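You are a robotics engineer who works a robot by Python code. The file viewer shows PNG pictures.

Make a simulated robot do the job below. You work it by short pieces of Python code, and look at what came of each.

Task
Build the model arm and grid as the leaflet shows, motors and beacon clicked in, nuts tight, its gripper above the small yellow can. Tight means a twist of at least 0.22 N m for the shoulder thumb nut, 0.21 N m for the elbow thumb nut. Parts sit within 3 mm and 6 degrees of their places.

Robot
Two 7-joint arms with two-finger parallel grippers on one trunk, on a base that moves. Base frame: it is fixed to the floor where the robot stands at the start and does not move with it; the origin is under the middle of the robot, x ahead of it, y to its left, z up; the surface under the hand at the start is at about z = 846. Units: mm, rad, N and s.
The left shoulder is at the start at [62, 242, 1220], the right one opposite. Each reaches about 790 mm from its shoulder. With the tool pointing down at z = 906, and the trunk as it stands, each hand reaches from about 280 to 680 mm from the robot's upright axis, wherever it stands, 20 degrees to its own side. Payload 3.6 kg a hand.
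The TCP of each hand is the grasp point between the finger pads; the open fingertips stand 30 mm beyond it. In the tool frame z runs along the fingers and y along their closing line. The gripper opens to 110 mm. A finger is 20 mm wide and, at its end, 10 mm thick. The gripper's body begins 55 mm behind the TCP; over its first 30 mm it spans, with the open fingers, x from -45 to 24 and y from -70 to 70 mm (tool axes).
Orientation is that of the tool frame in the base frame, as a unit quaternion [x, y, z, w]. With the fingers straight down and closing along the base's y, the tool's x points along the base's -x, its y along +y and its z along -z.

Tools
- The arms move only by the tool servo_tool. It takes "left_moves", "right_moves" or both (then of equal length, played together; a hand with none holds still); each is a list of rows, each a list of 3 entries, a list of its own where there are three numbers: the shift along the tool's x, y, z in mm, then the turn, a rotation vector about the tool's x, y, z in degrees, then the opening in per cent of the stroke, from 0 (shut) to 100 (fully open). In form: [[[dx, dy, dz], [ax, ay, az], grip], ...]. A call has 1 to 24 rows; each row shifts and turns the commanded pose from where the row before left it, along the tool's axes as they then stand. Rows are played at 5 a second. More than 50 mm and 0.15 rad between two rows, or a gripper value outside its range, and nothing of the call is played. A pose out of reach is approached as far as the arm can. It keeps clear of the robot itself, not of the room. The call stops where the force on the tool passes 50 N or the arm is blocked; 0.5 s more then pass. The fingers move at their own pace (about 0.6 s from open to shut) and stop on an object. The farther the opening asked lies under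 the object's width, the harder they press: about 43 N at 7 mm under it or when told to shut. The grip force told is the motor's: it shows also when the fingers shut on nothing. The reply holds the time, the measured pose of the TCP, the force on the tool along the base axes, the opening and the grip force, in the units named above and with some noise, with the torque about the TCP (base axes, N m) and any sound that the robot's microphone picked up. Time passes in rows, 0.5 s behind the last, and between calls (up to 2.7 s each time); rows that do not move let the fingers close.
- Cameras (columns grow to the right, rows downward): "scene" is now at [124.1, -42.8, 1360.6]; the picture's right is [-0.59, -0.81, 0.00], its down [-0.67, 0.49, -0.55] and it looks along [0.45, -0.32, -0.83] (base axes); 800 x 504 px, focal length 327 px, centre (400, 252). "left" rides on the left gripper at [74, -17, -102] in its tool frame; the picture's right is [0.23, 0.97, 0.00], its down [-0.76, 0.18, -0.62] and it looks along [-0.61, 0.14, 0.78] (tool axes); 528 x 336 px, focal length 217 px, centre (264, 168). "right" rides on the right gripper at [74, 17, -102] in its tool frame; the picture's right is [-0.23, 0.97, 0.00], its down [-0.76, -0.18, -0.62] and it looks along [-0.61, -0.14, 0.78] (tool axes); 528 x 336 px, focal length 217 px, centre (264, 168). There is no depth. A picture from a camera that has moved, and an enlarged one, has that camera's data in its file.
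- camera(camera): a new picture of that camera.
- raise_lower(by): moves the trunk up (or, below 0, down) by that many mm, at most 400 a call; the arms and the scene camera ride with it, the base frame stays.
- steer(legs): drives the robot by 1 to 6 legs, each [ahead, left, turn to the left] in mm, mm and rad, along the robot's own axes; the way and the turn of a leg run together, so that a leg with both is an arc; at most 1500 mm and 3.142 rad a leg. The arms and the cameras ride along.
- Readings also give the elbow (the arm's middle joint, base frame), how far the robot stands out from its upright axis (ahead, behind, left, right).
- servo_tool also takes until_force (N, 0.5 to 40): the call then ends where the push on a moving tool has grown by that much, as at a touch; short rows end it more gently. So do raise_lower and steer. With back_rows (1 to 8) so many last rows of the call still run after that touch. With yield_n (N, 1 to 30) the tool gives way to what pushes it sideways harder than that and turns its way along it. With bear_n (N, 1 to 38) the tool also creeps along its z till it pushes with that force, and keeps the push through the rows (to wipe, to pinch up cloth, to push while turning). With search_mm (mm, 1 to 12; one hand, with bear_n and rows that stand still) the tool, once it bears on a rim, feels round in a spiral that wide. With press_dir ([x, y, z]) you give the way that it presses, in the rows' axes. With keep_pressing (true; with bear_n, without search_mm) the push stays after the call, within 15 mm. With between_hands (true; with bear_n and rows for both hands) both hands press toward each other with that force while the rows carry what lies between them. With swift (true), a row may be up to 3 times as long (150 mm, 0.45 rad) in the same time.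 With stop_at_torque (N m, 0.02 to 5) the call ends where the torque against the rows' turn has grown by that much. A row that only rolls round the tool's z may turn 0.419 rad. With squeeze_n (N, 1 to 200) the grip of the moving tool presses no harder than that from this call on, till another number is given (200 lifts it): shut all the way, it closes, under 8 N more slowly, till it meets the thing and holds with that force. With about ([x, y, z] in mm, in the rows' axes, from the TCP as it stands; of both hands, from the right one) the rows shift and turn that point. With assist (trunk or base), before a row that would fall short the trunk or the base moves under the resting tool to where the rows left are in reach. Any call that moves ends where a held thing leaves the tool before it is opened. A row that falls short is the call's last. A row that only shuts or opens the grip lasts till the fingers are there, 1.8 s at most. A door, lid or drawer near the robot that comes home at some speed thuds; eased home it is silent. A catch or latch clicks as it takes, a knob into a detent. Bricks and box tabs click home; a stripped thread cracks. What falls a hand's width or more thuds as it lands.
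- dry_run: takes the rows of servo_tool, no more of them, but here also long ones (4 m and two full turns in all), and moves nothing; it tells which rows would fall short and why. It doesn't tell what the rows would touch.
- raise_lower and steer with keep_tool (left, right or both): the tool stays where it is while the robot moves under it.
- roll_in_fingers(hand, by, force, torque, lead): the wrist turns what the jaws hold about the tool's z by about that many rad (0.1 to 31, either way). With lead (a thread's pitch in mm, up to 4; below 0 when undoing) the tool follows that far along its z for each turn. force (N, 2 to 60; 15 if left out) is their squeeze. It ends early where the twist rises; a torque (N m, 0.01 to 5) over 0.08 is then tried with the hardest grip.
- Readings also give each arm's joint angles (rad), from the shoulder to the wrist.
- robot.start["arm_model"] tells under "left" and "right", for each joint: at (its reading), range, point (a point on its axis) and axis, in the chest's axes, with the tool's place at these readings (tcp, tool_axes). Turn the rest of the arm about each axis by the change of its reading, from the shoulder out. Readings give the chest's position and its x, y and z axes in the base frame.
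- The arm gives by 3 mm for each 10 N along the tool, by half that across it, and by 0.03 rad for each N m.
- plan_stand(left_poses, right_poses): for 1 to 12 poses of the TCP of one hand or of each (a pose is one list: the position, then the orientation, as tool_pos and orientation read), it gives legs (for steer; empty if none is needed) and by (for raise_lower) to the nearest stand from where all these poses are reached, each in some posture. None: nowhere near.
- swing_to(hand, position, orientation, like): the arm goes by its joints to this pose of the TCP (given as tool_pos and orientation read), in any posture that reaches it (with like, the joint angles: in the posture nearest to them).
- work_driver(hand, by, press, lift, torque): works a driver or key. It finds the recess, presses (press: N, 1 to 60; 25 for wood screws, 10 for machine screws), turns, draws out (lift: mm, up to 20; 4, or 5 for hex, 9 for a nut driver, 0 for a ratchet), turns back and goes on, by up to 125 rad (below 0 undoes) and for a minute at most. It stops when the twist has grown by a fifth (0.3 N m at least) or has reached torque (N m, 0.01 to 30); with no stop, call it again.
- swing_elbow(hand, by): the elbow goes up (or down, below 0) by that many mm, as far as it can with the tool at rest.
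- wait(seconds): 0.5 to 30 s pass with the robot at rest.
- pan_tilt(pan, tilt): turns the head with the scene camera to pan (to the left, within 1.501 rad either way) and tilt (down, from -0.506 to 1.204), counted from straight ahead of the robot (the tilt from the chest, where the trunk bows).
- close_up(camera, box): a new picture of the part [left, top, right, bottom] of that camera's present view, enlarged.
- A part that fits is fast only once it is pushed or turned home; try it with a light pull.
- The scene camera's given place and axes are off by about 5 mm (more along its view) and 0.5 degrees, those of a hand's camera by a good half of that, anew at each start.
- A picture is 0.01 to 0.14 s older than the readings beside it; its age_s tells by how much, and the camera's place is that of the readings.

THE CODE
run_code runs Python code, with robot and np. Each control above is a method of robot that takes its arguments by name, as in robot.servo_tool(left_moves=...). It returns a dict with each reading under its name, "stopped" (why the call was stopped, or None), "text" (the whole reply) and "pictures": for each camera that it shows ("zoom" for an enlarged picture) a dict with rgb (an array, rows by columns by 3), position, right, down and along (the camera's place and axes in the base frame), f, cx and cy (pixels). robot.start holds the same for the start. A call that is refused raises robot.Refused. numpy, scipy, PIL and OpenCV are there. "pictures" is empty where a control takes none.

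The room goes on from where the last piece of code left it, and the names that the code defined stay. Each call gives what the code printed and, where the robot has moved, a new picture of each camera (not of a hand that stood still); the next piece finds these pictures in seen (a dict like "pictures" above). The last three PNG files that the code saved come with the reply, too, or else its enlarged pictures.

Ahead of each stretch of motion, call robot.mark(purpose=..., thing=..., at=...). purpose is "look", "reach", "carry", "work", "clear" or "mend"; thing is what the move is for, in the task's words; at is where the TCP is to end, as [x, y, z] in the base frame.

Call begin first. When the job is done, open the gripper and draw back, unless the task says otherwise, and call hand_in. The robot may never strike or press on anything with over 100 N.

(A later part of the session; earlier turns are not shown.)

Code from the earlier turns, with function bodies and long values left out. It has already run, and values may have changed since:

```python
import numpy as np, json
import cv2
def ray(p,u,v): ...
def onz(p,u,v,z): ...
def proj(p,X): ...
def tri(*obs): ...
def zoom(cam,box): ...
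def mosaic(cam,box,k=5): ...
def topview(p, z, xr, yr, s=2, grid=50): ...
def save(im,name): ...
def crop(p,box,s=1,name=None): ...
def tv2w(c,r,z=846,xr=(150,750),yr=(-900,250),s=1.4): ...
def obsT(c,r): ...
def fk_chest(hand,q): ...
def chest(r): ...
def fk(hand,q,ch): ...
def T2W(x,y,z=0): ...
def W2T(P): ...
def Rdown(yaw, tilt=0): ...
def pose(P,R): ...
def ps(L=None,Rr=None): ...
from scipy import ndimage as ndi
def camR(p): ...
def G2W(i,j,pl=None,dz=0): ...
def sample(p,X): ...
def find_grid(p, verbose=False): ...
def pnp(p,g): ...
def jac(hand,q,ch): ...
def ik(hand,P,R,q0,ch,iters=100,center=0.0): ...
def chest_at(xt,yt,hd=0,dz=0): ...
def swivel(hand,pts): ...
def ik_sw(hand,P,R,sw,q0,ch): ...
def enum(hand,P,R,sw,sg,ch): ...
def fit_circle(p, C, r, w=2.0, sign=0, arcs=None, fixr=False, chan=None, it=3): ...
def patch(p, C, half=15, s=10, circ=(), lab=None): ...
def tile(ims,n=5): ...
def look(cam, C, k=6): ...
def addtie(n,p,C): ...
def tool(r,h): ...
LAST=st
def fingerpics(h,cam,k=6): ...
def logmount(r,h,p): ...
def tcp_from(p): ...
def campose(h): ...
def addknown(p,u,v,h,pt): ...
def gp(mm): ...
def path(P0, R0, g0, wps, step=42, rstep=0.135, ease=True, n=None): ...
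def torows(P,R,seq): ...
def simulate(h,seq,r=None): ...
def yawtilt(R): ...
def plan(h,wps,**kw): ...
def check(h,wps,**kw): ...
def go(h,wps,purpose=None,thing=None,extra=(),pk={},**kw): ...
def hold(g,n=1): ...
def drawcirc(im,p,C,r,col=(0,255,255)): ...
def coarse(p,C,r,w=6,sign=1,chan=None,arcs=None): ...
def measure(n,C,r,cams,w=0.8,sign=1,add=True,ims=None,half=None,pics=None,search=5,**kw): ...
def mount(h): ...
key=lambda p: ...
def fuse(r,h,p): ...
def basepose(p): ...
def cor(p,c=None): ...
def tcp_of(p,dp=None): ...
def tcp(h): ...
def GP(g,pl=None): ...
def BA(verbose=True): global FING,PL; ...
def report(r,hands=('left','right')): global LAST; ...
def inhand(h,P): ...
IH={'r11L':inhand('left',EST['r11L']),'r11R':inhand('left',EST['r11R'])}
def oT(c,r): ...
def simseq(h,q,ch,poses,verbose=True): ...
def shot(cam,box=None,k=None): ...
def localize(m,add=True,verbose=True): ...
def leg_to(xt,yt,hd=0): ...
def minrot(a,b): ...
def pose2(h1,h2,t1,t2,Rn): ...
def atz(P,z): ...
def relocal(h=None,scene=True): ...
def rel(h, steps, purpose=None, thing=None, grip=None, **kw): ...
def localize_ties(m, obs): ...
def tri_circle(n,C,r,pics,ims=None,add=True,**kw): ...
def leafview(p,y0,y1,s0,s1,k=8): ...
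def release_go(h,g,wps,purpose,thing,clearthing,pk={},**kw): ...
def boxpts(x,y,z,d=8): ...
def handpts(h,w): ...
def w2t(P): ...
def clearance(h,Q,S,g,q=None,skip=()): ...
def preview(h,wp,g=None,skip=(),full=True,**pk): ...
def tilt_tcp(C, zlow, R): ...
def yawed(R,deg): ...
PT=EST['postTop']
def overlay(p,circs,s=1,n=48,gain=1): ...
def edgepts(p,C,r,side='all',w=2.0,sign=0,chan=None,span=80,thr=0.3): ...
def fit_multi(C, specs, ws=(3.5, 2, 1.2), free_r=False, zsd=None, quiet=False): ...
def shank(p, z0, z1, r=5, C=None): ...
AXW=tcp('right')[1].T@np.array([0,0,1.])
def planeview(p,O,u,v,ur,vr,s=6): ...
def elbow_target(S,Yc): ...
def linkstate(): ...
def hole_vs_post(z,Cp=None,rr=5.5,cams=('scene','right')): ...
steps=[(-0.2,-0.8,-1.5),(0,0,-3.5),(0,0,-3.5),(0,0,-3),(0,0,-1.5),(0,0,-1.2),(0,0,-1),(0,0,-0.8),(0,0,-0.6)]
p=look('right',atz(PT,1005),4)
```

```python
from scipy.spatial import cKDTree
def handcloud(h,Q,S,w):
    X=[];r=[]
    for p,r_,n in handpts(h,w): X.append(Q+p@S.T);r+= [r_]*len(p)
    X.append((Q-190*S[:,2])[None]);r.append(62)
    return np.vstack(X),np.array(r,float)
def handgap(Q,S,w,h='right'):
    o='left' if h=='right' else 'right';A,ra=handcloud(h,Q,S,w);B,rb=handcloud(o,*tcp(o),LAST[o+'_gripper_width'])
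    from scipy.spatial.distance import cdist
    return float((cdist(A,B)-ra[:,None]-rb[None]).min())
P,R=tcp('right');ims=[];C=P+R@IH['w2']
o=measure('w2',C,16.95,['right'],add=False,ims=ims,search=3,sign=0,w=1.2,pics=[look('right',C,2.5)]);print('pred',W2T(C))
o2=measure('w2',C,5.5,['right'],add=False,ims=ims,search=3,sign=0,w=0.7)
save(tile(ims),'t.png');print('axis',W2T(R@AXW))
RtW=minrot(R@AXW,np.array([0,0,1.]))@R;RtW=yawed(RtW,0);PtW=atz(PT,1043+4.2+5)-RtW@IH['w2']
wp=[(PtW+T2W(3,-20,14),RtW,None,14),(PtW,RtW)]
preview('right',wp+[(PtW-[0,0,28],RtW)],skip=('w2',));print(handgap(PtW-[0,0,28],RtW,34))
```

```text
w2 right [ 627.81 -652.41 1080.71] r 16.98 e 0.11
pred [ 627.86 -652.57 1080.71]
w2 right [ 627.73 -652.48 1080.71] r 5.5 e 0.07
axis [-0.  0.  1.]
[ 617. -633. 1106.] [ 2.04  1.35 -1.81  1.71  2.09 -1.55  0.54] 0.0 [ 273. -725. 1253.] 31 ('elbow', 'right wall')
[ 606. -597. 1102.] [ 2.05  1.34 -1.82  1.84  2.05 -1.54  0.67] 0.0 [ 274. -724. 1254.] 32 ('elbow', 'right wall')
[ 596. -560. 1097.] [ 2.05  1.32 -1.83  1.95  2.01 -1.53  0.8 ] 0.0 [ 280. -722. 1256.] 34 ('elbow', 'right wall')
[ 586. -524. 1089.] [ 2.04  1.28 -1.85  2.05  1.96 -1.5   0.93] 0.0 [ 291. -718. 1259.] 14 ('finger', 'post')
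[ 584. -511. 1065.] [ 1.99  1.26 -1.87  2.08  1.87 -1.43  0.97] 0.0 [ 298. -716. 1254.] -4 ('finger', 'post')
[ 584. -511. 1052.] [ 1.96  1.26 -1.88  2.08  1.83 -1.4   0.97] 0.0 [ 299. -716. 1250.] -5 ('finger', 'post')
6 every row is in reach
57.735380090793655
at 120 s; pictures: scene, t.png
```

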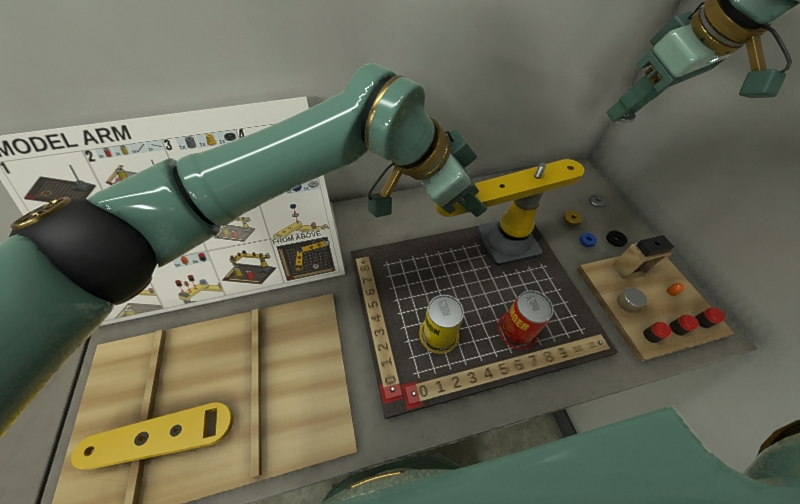

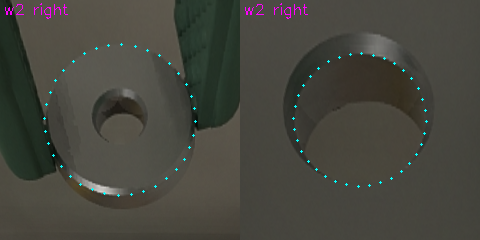

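```python
seqR,rowsR=plan('right',wp,step=30);P,R=tcp('left');rowsL=torows(P,R,[(P+[0,0,1.6],R,0.)])+hold(0,len(rowsR)-1)
robot.mark(purpose='carry',thing='steel washer',at=[float(v) for v in PtW])
r=robot.servo_tool(left_moves=rowsL,right_moves=rowsR);report(r)
relocal();P,R=tcp('right');C=P+R@IH['w2'];print('pred',W2T(C-PT))
ph,psn=look('right',C-[0,0,10],2.6),look('scene',C-[0,0,8],6)
Cs=fit_multi(C,[(ph,-0.2,16.9,'far',0),(ph,-4,16.9,'near',0),(psn,-4,16.9,'near',0),(psn,-0.2,16.9,'far',0)],ws=(2,1.2,1),zsd=1);print(W2T(Cs-PT))
cs=[(Cs,16.9),(Cs,6.4),(Cs-[0,0,4],16.9),(atz(PT,1023),5,(255,0,0)),(atz(PT,1043),3.95,(255,0,0))]
save(overlay(ph,cs,2,gain=1.5),'t3.png');save(overlay(psn,cs,1.5,gain=1.5),'t2.png')
```

```text
left T [ 577.25 -383.9  1028.07] read-fk [ 1.97 -2.25  0.13] ytr (-84.78, 38.35, -0.05) F [2.0, -1.9, -1.4] M [0.0, 0.0, 0.04] w 38.2 43.7
   q [ 1.39 -0.06 -1.34  1.37 -2.19  1.28  2.66] elbow [ 483.    8. 1138.] sw 112
right T [ 582.29 -509.76 1079.18] read-fk [ 0.05 -0.24 -0.04] ytr (15.85, 20.79, 0.3) F [-0.5, 0.2, -0.7] M [0.01, 0.01, 0.0] w 32.5 43.7
   q [ 2.    1.27 -1.8   2.09  1.94 -1.51  0.99] elbow [ 298. -715. 1251.] sw 88
t 121.9 out [511.0, 313.0, 298.0, 601.0] chest z 1221.8
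scene 70 pts; dp [ 0.27 -0.39  0.16] [-0.03 -0.02  0.01] rms 0.24
pred [-1.84  0.89  8.58]
fit [ 587.31 -508.2  1051.41] dr -0.0 [(45, 36), (46, 42), (26, 13), (52, 21)]
[-1.3   1.11  8.45]
at 122 s; pictures: scene, right, t3.png, t2.png
```

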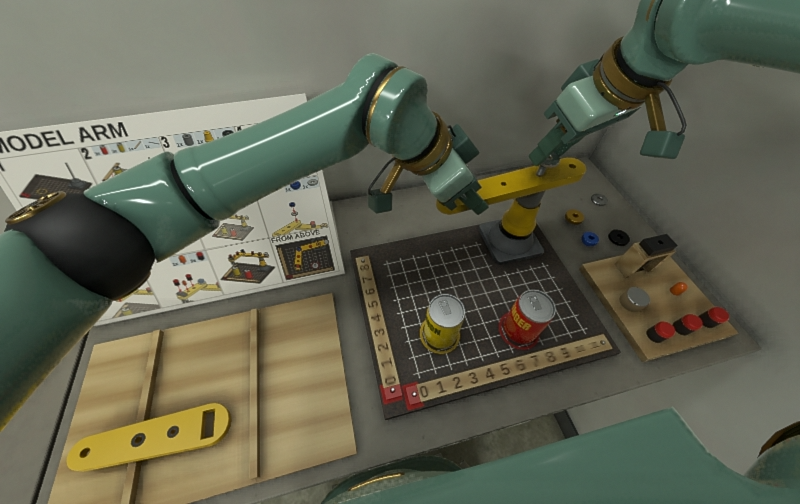

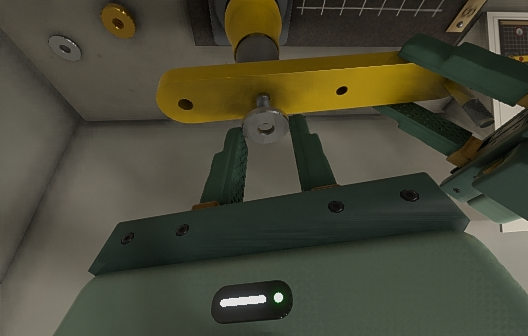

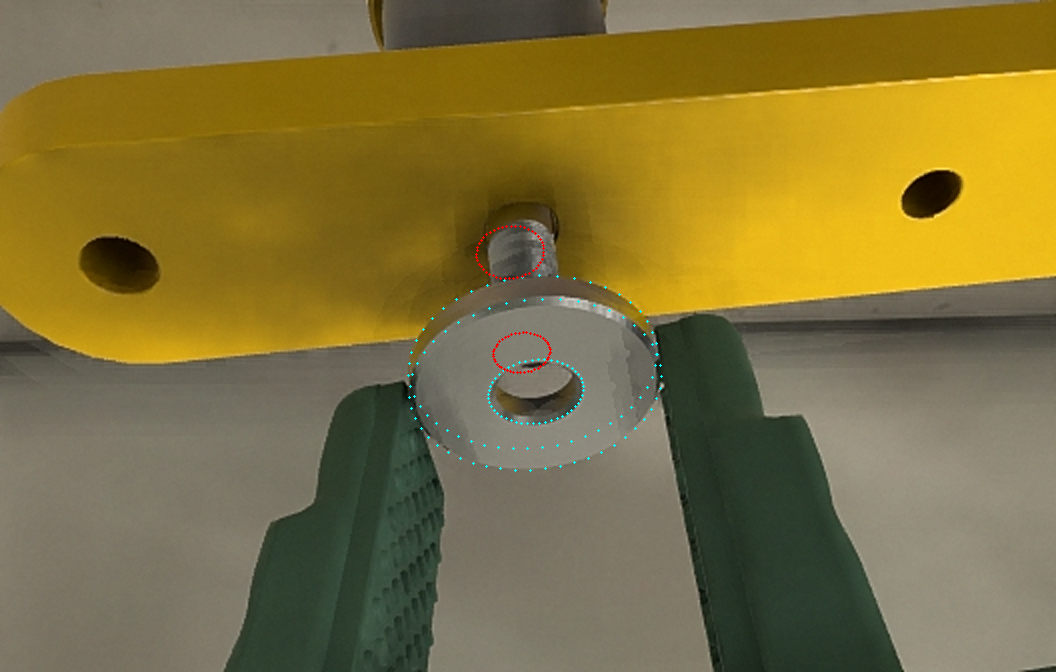

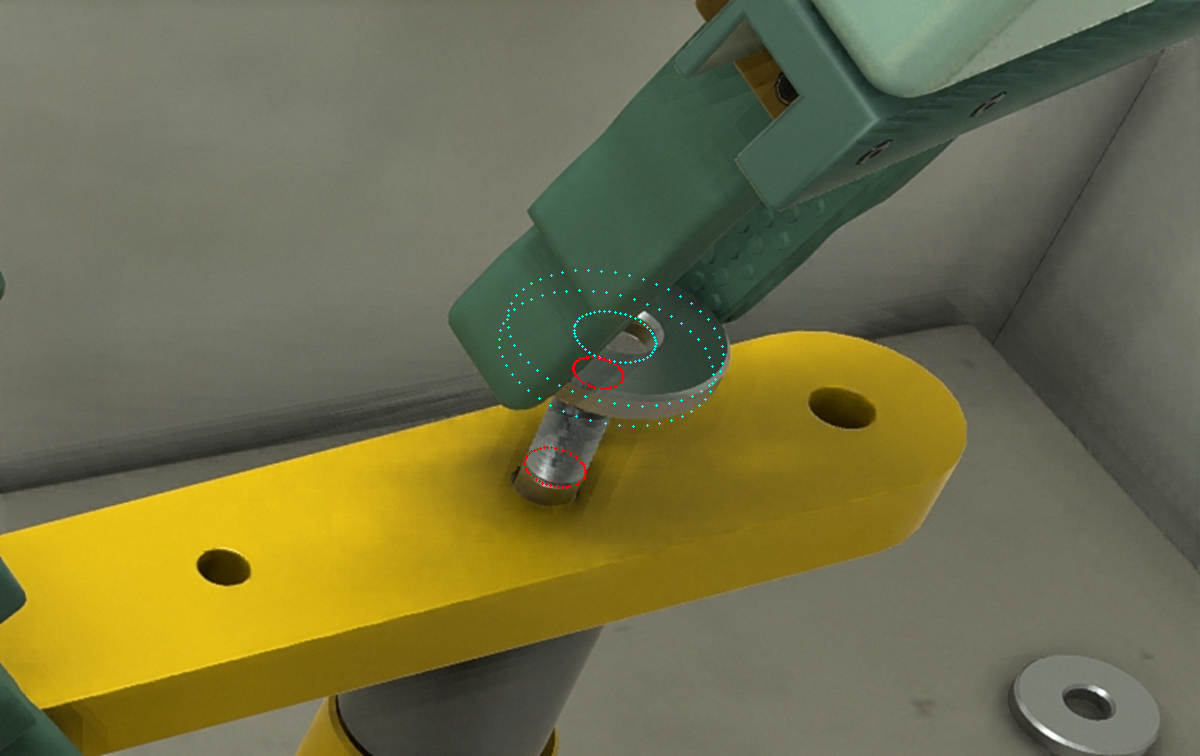

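```python
def latdir(p,C):
    d=(C-p['position'])*[1,1,0];d/=np.linalg.norm(d);return np.array([-d[1],d[0],0])
def rod(p,C,z0,z1,r=5,w=3.5):
    n=latdir(p,C);s=np.arange(-r-w,r+w,0.05);Z=np.linspace(z0,z1,25)
    X=atz(C,0)+s[None,:,None]*n+Z[:,None,None]*np.array([0,0,1.])
    g=np.linalg.norm(ndi.gaussian_filter1d(sample(p,X).astype(float).mean(0),3,axis=0,order=1,mode='nearest'),axis=1)
    best=max(((np.sqrt(g[i]*g[i+k]),i,k) for k in range(int((2*r-0.8)/0.05),int((2*r+0.4)/0.05)) for i in range(len(s)-k)))
    return s[best[1]]+best[2]*0.025,best[2]*0.05
a,da=rod(ph,PT,1026,1031,4.9);b,db=rod(psn,PT,1026,1033,4.9);print('post seen at',a,da,b,db)
Ch_=fit_multi(C,[(ph,-0.2,16.9,'far',0),(ph,-4,16.9,'near',0)],ws=(1.5,1),zsd=0.3)
az=np.degrees(np.arctan2(*(C-psn['position'])[[1,0]]))
f1=fit_circle(psn,C+T2W(0.3,-1.0,0),16.7,1.5,sign=0,arcs=[(az-150,az-50)],fixr=True);f2=fit_circle(psn,C+T2W(0.3,-1.0,0),6.4,1.5,sign=0,arcs=[(az-150,az-10)],fixr=True)
n1,n2=latdir(ph,PT),latdir(psn,PT)
print('washer seen at',(Ch_-PT)@n1,(f1[0]-PT)@n2,(f2[0]-PT)@n2)
def solve2(n1,l1,n2,l2): return np.r_[np.linalg.solve(np.array([n1[:2],n2[:2]]),[l1,l2]),0]
dW=solve2(n1,(Ch_-PT)@n1-a,n2,((f1[0]+f2[0])/2-PT)@n2-b);print('washer-post',W2T(dW))
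save(tile([patch(psn,C,22,12,[(f1[0],16.7),(f2[0],6.4)])]),'t.png')
```

```text
post seen at 1.7000000000000721 10.0 0.12500000000005063 9.950000000000001
fit [ 587.66 -508.14 1051.05] dr -0.0 [(45, 37), (46, 40)]
washer seen at 1.2817919613065587 -0.7948526358832395 -0.6485192392821632
washer-post [-0.69 -0.52  0.  ]
at 122 s; pictures: t.png
```

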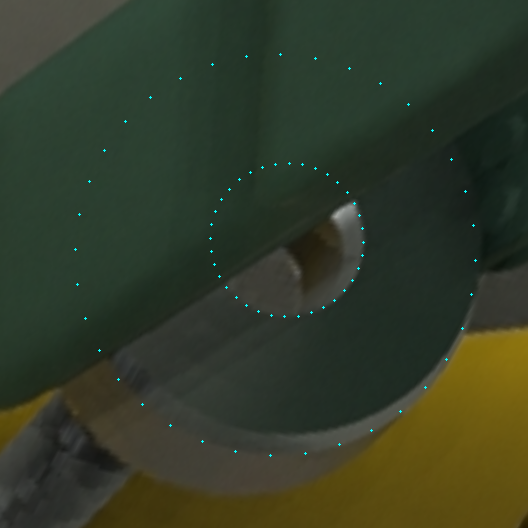

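```python
steps=[(0.7,0.5,-1.5),(0,0,-1.5),(0,0,-1.5),(0,0,-2),(0,0,-3),(0,0,-5),(0,0,-5),(0,0,-3),(0,0,-1.5),(0,0,-1.5),(0,0,-1.2),(0,0,-1),(0,0,-0.8)]
r=rel('right',steps,'carry','steel washer',until_force=3)
P,R=tcp('right');C=P+R@IH['w2'];print('washer top',W2T(C-PT),C[2])
save(cv2.resize(look('right',C,2.6)['rgb'],None,fx=2,fy=2),'t3.png');save(look('scene',C,6),'t2.png')
```

```text
STOPPED: stopped in row 5 (right hand): the force on the tool changed by as much as was asked; the commanded pose now lies on the row's line, as far along as the tool got
   stopped in row 5 (right hand) : the force on the tool changed by as much as was asked; the commanded pose now lies on the row's line, as far along as the tool got
right T [ 584.28 -509.1  1075.09] read-fk [ 0.39 -1.07 -0.97] ytr (15.81, 20.8, 0.27) F [0.1, -1.4, 0.3] M [-0.03, 0.01, -0.02] w 32.5 43.1
   q [ 1.99  1.27 -1.8   2.09  1.93 -1.5   0.99] elbow [ 300. -715. 1247.] sw 88
t 123.5 out [511.0, 313.0, 298.0, 600.0] chest z 1221.8
   moved [ 1.99  0.66 -4.09]
washer top [0.16 1.53 4.49] 1047.4539123792658
at 123 s; pictures: scene, right, t3.png, t2.png
```

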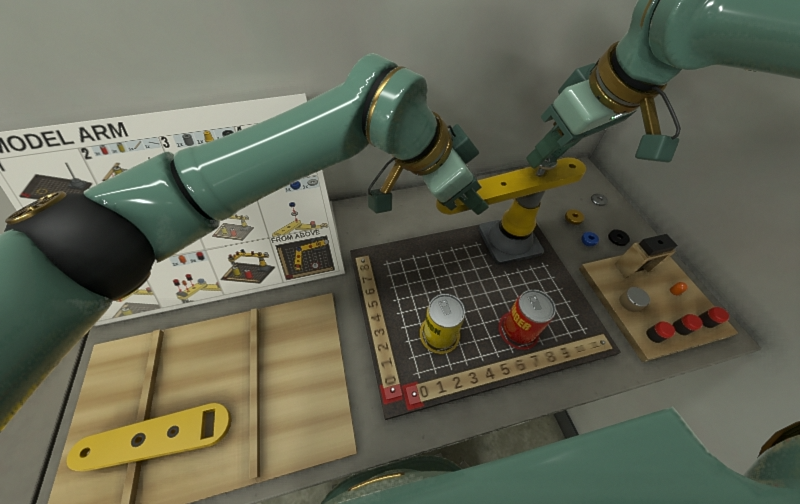

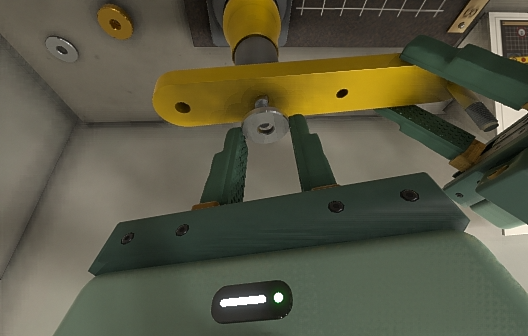

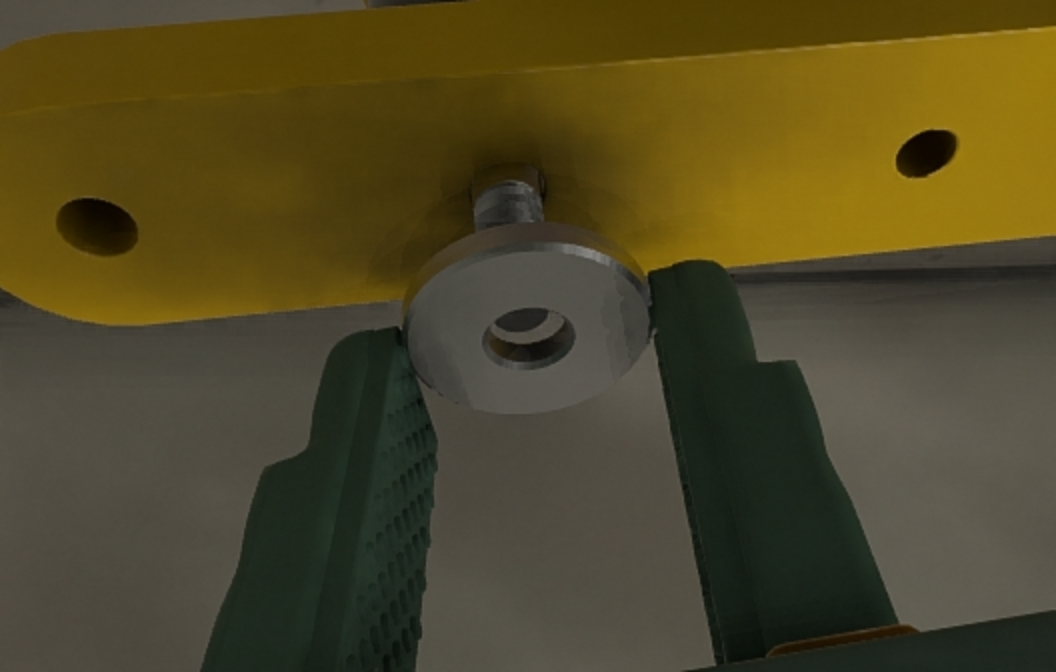

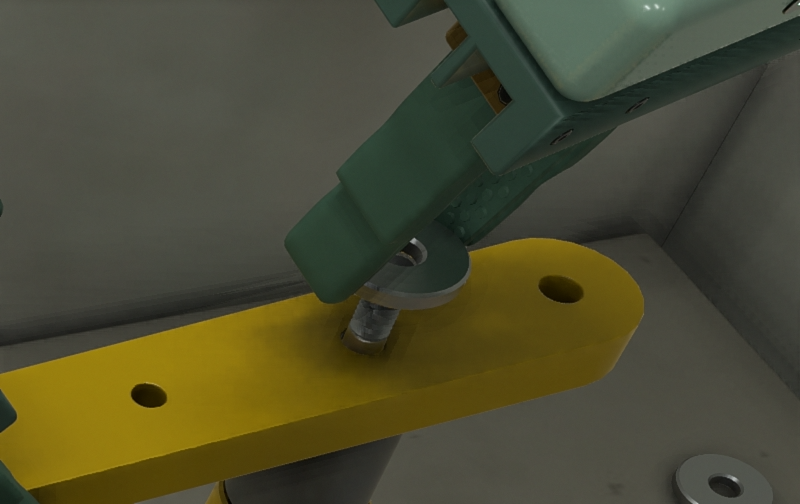

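```python
Cw=atz(PT,1047.4)
ps=[look(c,Cw,6) for c in ('scene','right','left')]
for p in ps:
    if p is not None: print(p['cam'],p['rgb'].shape,W2T(p['position']))
save(tile([cv2.resize(p['rgb'],(800,504)) for p in ps if p is not None],2),'t.png')
print(W2T(tcp('right')[0]+tcp('right')[1]@IH['w2']),W2T(PT))
```

```text
scene (504, 800, 3) [ 264.01 -205.59 1358.18]
right (336, 528, 3) [ 474.36 -524.52 1148.49]
left (336, 528, 3) [ 547.87 -265.81 1060.98]
[ 588.77 -507.77 1047.45] [ 588.61 -509.3  1042.96]
at 123 s; pictures: t.png
```

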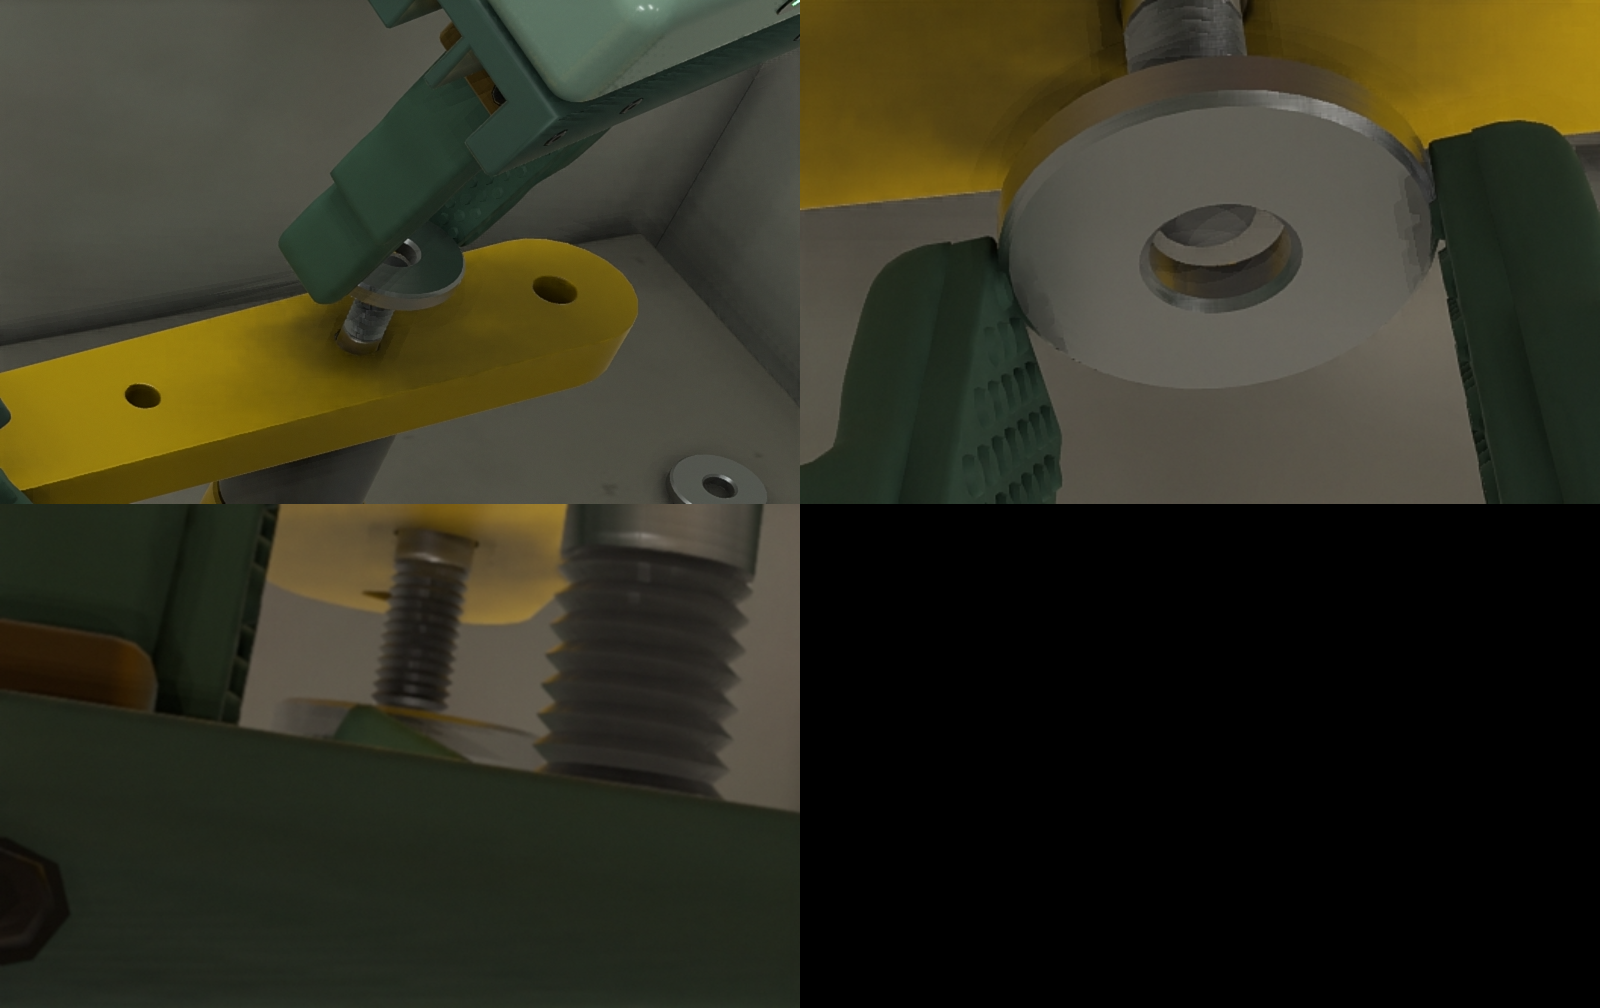

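```python
pS,pR,pL=ps
P,R=tcp('right');Cw=P+R@IH['w2']
res={}
for p in (pS,pR):
    l,d=rod(p,PT,1024,1034,5);n=latdir(p,PT);print(p['cam'],'rod lateral',round(l,2),'dia',round(d,2),W2T(n))
    res[p['cam']]=(l,n)
l,d=rod(pL,PT,1028,1040,5);print('left rod',l,d,W2T(latdir(pL,PT)))
f=fit_circle(pR,Cw,6.4,0.8,sign=0);print('hole chamfer R',W2T(f[0]),f[1:])
f2=fit_circle(pR,Cw,16.0,1.0,sign=0);print('outer R',W2T(f2[0]),f2[1:])
a=overlay(pR,[(Cw,6.4),(Cw-[0,0,4],5.5,(255,0,0)),(PT,3.95,(255,255,0)),(PT-[0,0,2],5,(0,255,0))],s=3,gain=1.6)
b=overlay(pS,[(Cw,6.4),(Cw,16.0),(Cw-[0,0,4],5.5,(255,0,0)),(PT,3.95,(255,255,0)),(atz(PT,1019.7),5,(0,255,0))],s=4,gain=1.8)
u,v=proj(pS,Cw)*4
save(a,'a.png');save(b[int(v)-350:int(v)+500,int(u)-500:int(u)+500],'b.png')
```

```text
scene rod lateral 0.33 dia 9.95 [0.68 0.73 0.  ]
right rod lateral 0.78 dia 9.85 [-0.13  0.99  0.  ]
left rod 0.07500000000005702 9.15 [0.99 0.17 0.  ]
hole chamfer R [ 589.58 -507.59 1047.45] (np.float64(6.290917271635034), 0.0004477526292867573)
outer R [ 589.57 -507.57 1047.45] (np.float64(16.225722924665284), 0.0505254924806664)
at 123 s; pictures: a.png, b.png
```

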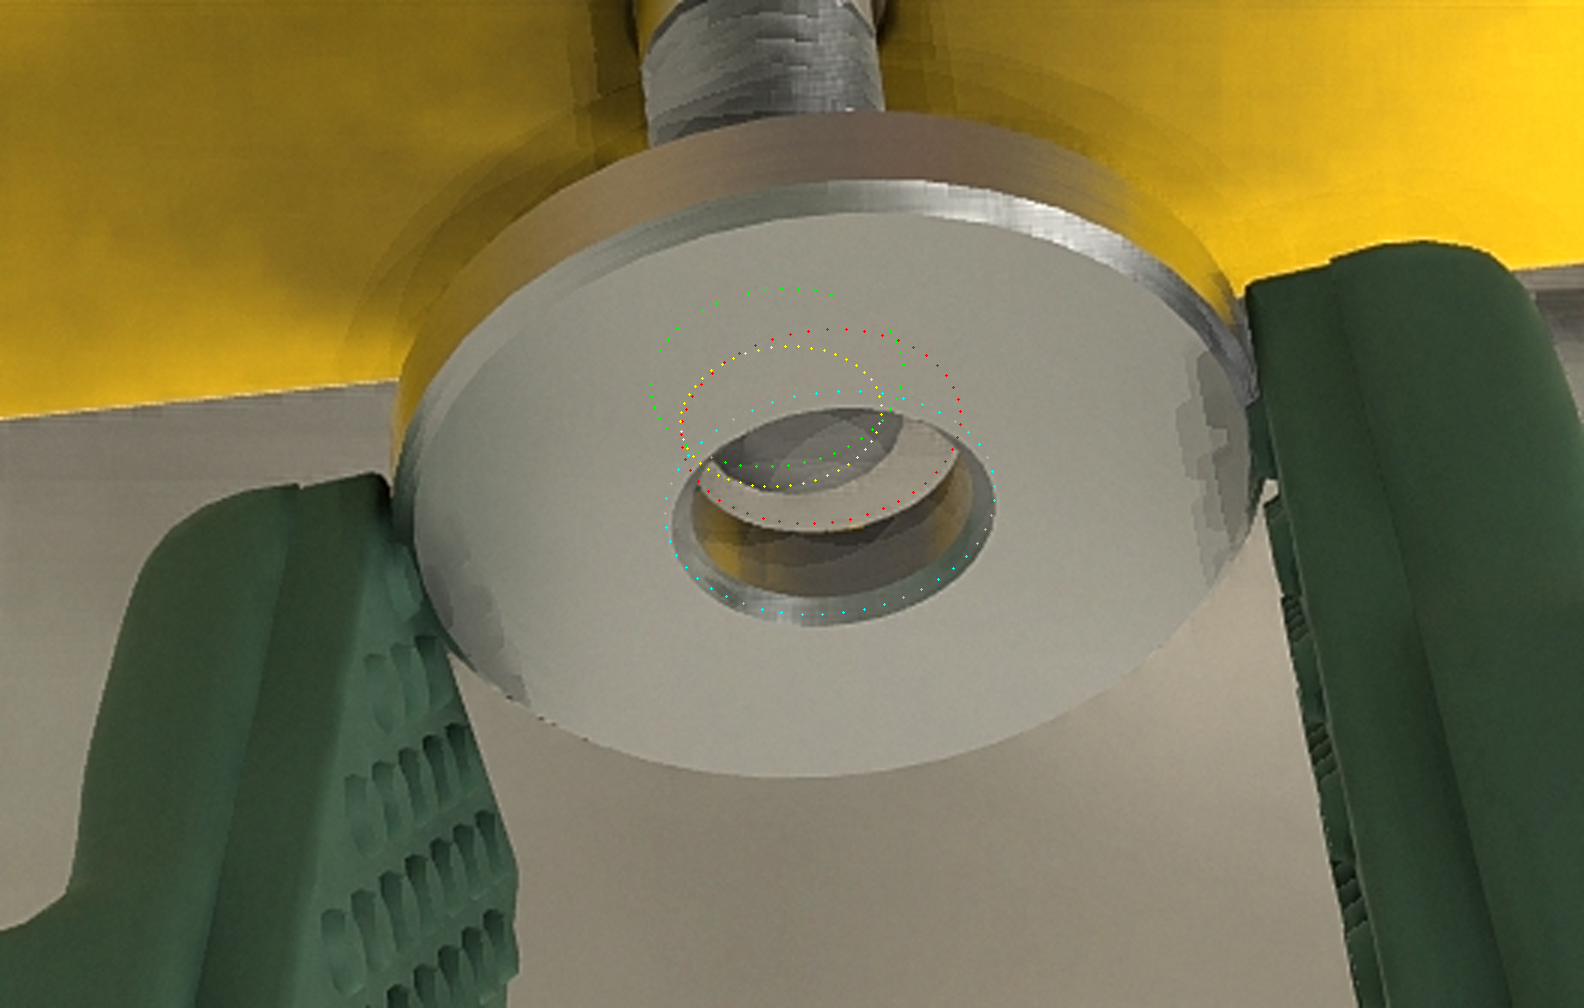

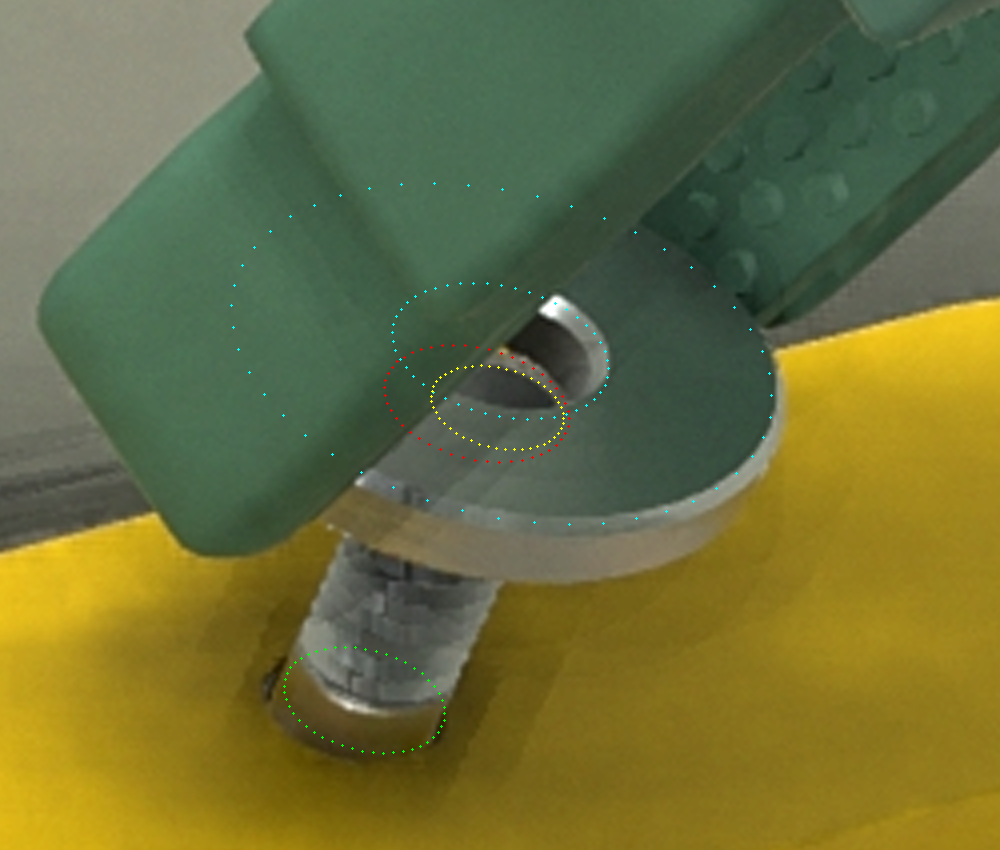

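```python
CwR=f[0]
fs=fit_circle(pS,Cw+T2W(0.8,0.2),16.22,0.8,sign=0,arcs=[(170,310)],fixr=True);print('scene outer',W2T(fs[0]),fs[1:])
fs2=fit_circle(pS,fs[0],6.29,0.5,sign=0,arcs=[(200,330)],fixr=True);print('scene hole',W2T(fs2[0]),fs2[1:])
nS,nR=res['scene'][1],res['right'][1]
lS=(fs[0]-PT)@nS-res['scene'][0];lR=(CwR-PT)@nR-res['right'][0]
print('lat',lS,lR,'offset',W2T(solve2(nS,lS,nR,lR)))
# through the hole
ft=fit_circle(pR,PT+T2W(0.4,0.7),3.95,0.8,sign=1,arcs=[(-70,70)],fixr=True);print('post top R',W2T(ft[0]),ft[1:])
fb=fit_circle(pR,CwR-[0,0,4],5.5,0.7,sign=-1,arcs=[(-70,70)],fixr=True);print('hole bottom R',W2T(fb[0]),fb[1:])
Ct,r_=tri((pS,*proj(pS,fs[0])),(pR,*proj(pR,CwR)));print('washer tri',W2T(Ct),r_)
save(tile([patch(pS,fs[0],20,15,[(fs[0],16.22),(fs[0],6.29)]),patch(pR,ft[0],10,30,[(ft[0],3.95),(fb[0],5.5)])]),'t.png')
```

```text
scene outer [ 589.45 -508.2  1047.45] (16.22, 0.04514355693593508)
scene hole [ 589.39 -508.3  1047.45] (6.29, 0.04352345959209547)
lat 1.0566149489542913 0.797022645683434 offset [0.6  0.88 0.  ]
post top R [ 589.08 -508.43 1042.96] (3.95, 0.0035987136917281504)
hole bottom R [ 589.31 -507.6  1043.45] (5.5, 0.006521503560504627)
washer tri [ 588.91 -507.68 1048.  ] [np.float64(0.024634984814506003), np.float64(0.024634984814645433)]
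at 123 s; pictures: t.png
```

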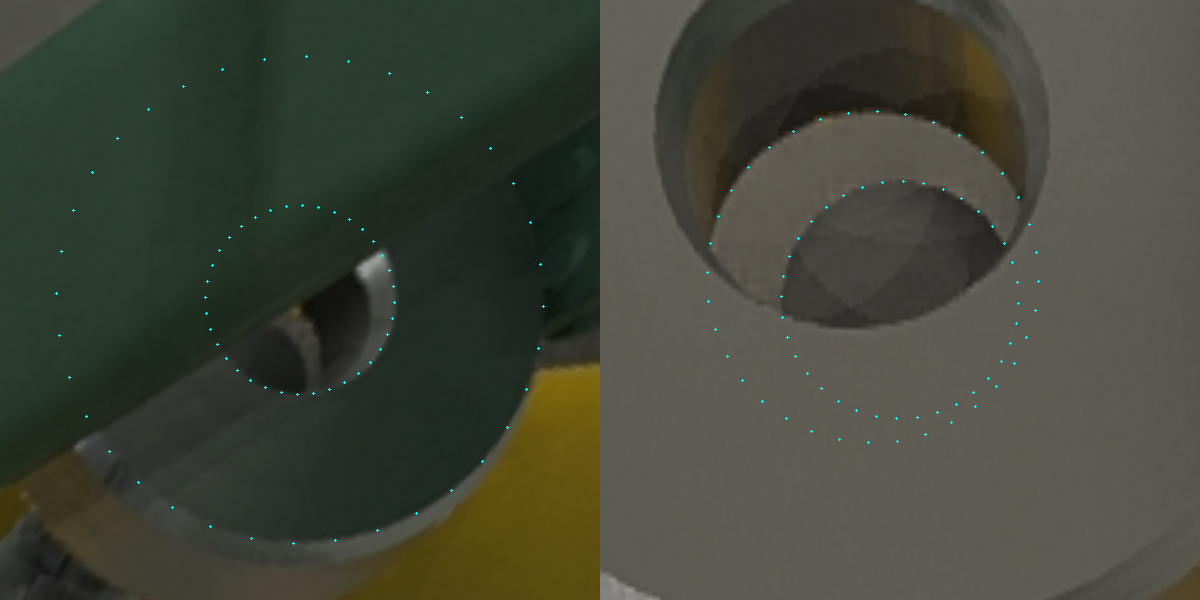

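```python
r=rel('right',[(-0.5,-0.85,0),(0,0,-1.5),(0,0,-3),(0,0,-5),(0,0,-5),(0,0,-4),(0,0,-3),(0,0,-2.4)],'carry','steel washer',until_force=4)
P,R=tcp('right');print(W2T(P+R@IH['w2']))
```

```text
STOPPED: stopped in row 8 (right hand): the force on the tool changed by as much as was asked; the commanded pose now lies on the row's line, as far along as the tool got
   stopped in row 8 (right hand) : the force on the tool changed by as much as was asked; the commanded pose now lies on the row's line, as far along as the tool got
right T [ 583.56 -510.42 1054.86] read-fk [ 1.54 -0.18 -0.71] ytr (15.81, 20.74, 0.3) F [0.1, 0.6, -0.1] M [0.0, -0.02, 0.01] w 32.5 42.4
   q [ 1.94  1.28 -1.81  2.09  1.86 -1.45  0.98] elbow [ 294. -717. 1241.] sw 87
t 125.6 out [511.0, 313.0, 298.0, 601.0] chest z 1221.8
   moved [ -0.72  -1.32 -20.24]
[ 588.01 -509.09 1027.21]
at 126 s; pictures: scene, right
```

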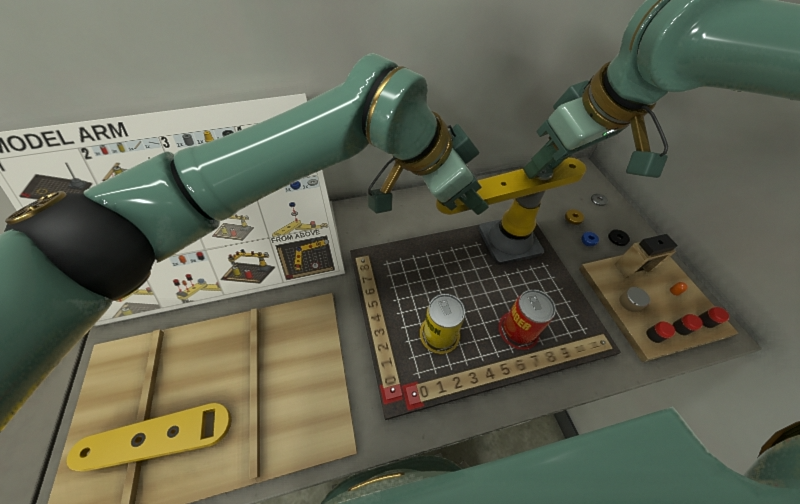

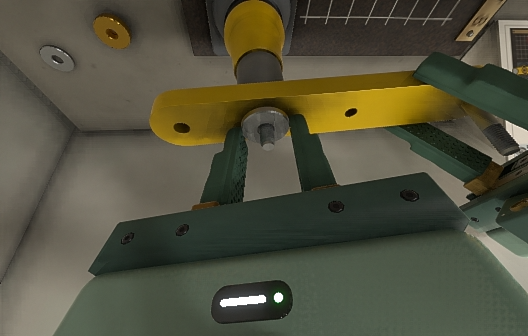

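```python
def washer_off(name='w2',Cp=None,cams=('scene','right'),h='right',zr=None):
    Cp=PT if Cp is None else Cp
    P,R=tcp(h);Cw=P+R@IH[name];L=[];ims=[];obs=[]
    for c in cams:
        p=look(c,Cw,6)
        l,d=rod(p,Cp,*(zr or (Cp[2]-11,Cp[2]-4)),5);n=latdir(p,Cp)
        ft=fit_circle(p,Cp,3.95,1.2,sign=0,fixr=True)
        f=fit_circle(p,Cw,16.22,1.5,sign=0,fixr=True)
        print(c,'rod',round(l,2),round(d,2),'top',W2T(ft[0]),round(ft[2],2),'lat',round((ft[0]-Cp)@n,2),'washer',W2T(f[0]),round(f[2],2),'lat',round((f[0]-Cp)@n,2))
        L.append((n,(f[0]-Cp)@n-l,(f[0]-ft[0])@n));ims.append(patch(p,f[0],25,14,[(f[0],16.22),(f[0],6.29),(ft[0],3.95)],c))
        q=dict(p);q['position']=p['position']+(Cp-ft[0]);obs.append((q,*proj(p,f[0])))
    print('offset by rod',W2T(solve2(L[0][0],L[0][1],L[1][0],L[1][1])),'by top',W2T(solve2(L[0][0],L[0][2],L[1][0],L[1][2])),'tri',W2T(tri(*obs)[0]-Cp*[1,1,0]))
    save(tile(ims),'t.png')
washer_off()
```

```text
scene rod 0.3 9.9 top [ 589.15 -508.53 1042.96] 0.29 lat 0.93 washer [ 587.6  -509.4  1027.21] 0.21 lat -0.77
right rod 0.93 10.15 top [ 588.34 -508.59 1042.96] 0.05 lat 0.74 washer [ 588.87 -508.95 1027.21] 0.05 lat 0.31
offset by rod [-0.78 -0.73  0.  ] by top [-1.75 -0.68  0.  ] tri [  -1.54   -0.53 1028.15]
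at 126 s; pictures: t.png
```

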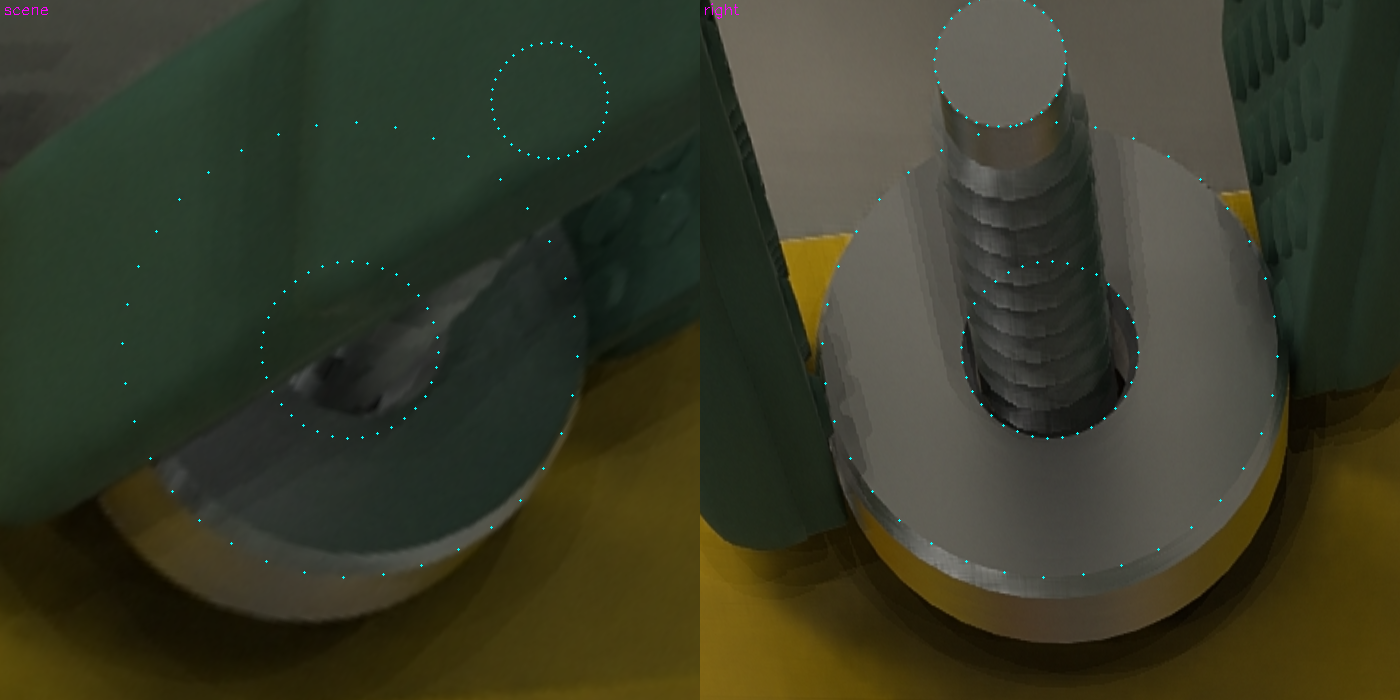

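```python
r=rel('right',[(-0.1,0.6,-0.3),(0,0,-1.5),(0,0,-1.5),(0,0,-1.2)],'carry','steel washer',until_force=5)
P,R=tcp('right');print(W2T(P+R@IH['w2']),r['left_force']);washer_off()
```

```text
STOPPED: stopped in row 4 (right hand): the force on the tool changed by as much as was asked; the commanded pose now lies on the row's line, as far along as the tool got
   stopped in row 4 (right hand) : the force on the tool changed by as much as was asked; the commanded pose now lies on the row's line, as far along as the tool got
right T [ 584.19 -509.89 1055.24] read-fk [ 1.2  -0.68 -0.87] ytr (15.86, 20.75, 0.25) F [1.0, -0.5, 0.3] M [0.01, -0.01, -0.03] w 32.5 43.3
   q [ 1.94  1.27 -1.81  2.09  1.86 -1.45  0.98] elbow [ 296. -717. 1241.] sw 87
t 126.9 out [511.0, 313.0, 298.0, 601.0] chest z 1221.8
   moved [0.64 0.53 0.38]
[ 588.66 -508.58 1027.6 ] [0.1, -2.4, -1.4]
scene rod -0.02 9.55 top [ 588.19 -509.91 1042.96] 0.34 lat -0.73 washer [ 589.67 -509.91 1027.6 ] 0.17 lat 0.28
right rod 0.93 9.65 top [ 588.61 -508.31 1042.96] 0.04 lat 0.98 washer [ 587.86 -508.67 1027.6 ] 0.19 lat 0.73
offset by rod [ 0.57 -0.12  0.  ] by top [ 1.51 -0.04  0.  ] tri [   1.26   -0.2  1026.78]
at 127 s; pictures: scene, t.png
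```

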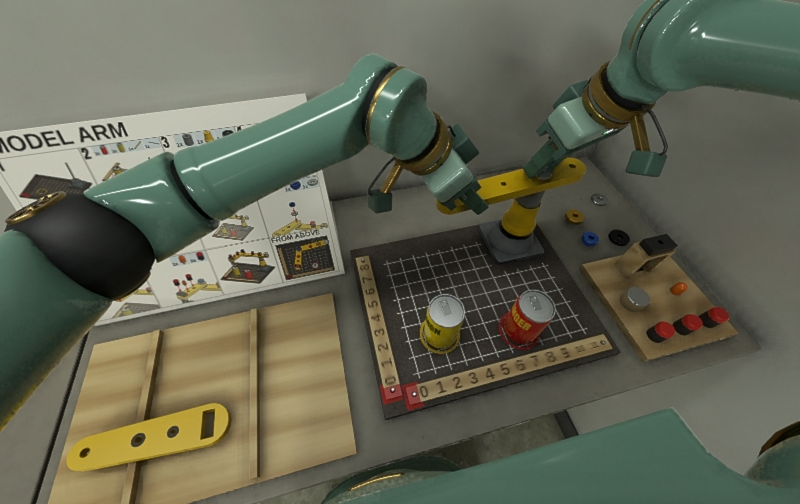

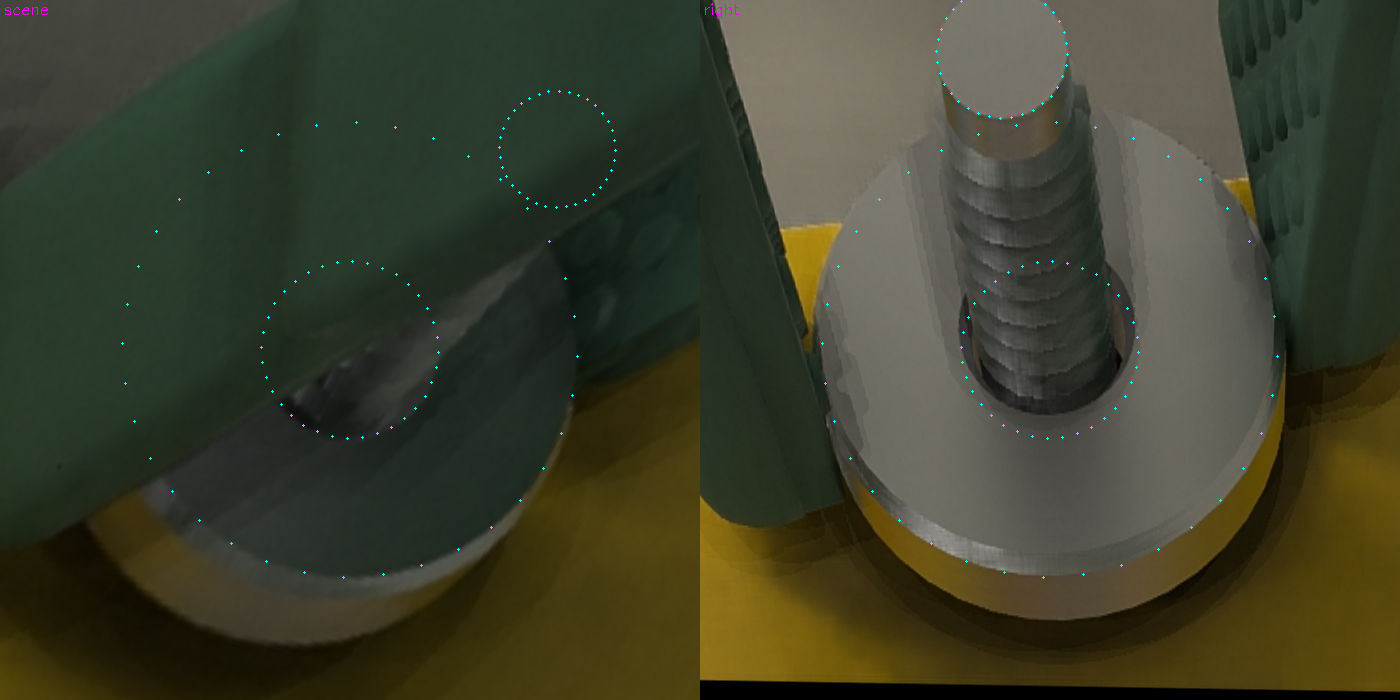

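```python
P,R=tcp('right');Cw=P+R@IH['w2']
pL=look('left',Cw,6);pR=look('right',Cw,6);pS=look('scene',Cw,6)
a=overlay(pL,[(atz(PT,1019.7),5),(atz(PT,1019.7),17,(255,0,0)),(Cw-[0,0,4],16.9,(0,255,0))],s=3,gain=1.8)
save(a,'a.png');save(overlay(pR,[],s=3,gain=1.8),'b.png')
b=overlay(pS,[(atz(PT,1019.7),17,(255,0,0))],s=4,gain=1.8);u,v=proj(pS,Cw)*4
save(b[int(v)-450:int(v)+400,int(u)-600:int(u)+500],'c.png')
```

```text
at 127 s; pictures: a.png, b.png, c.png
```

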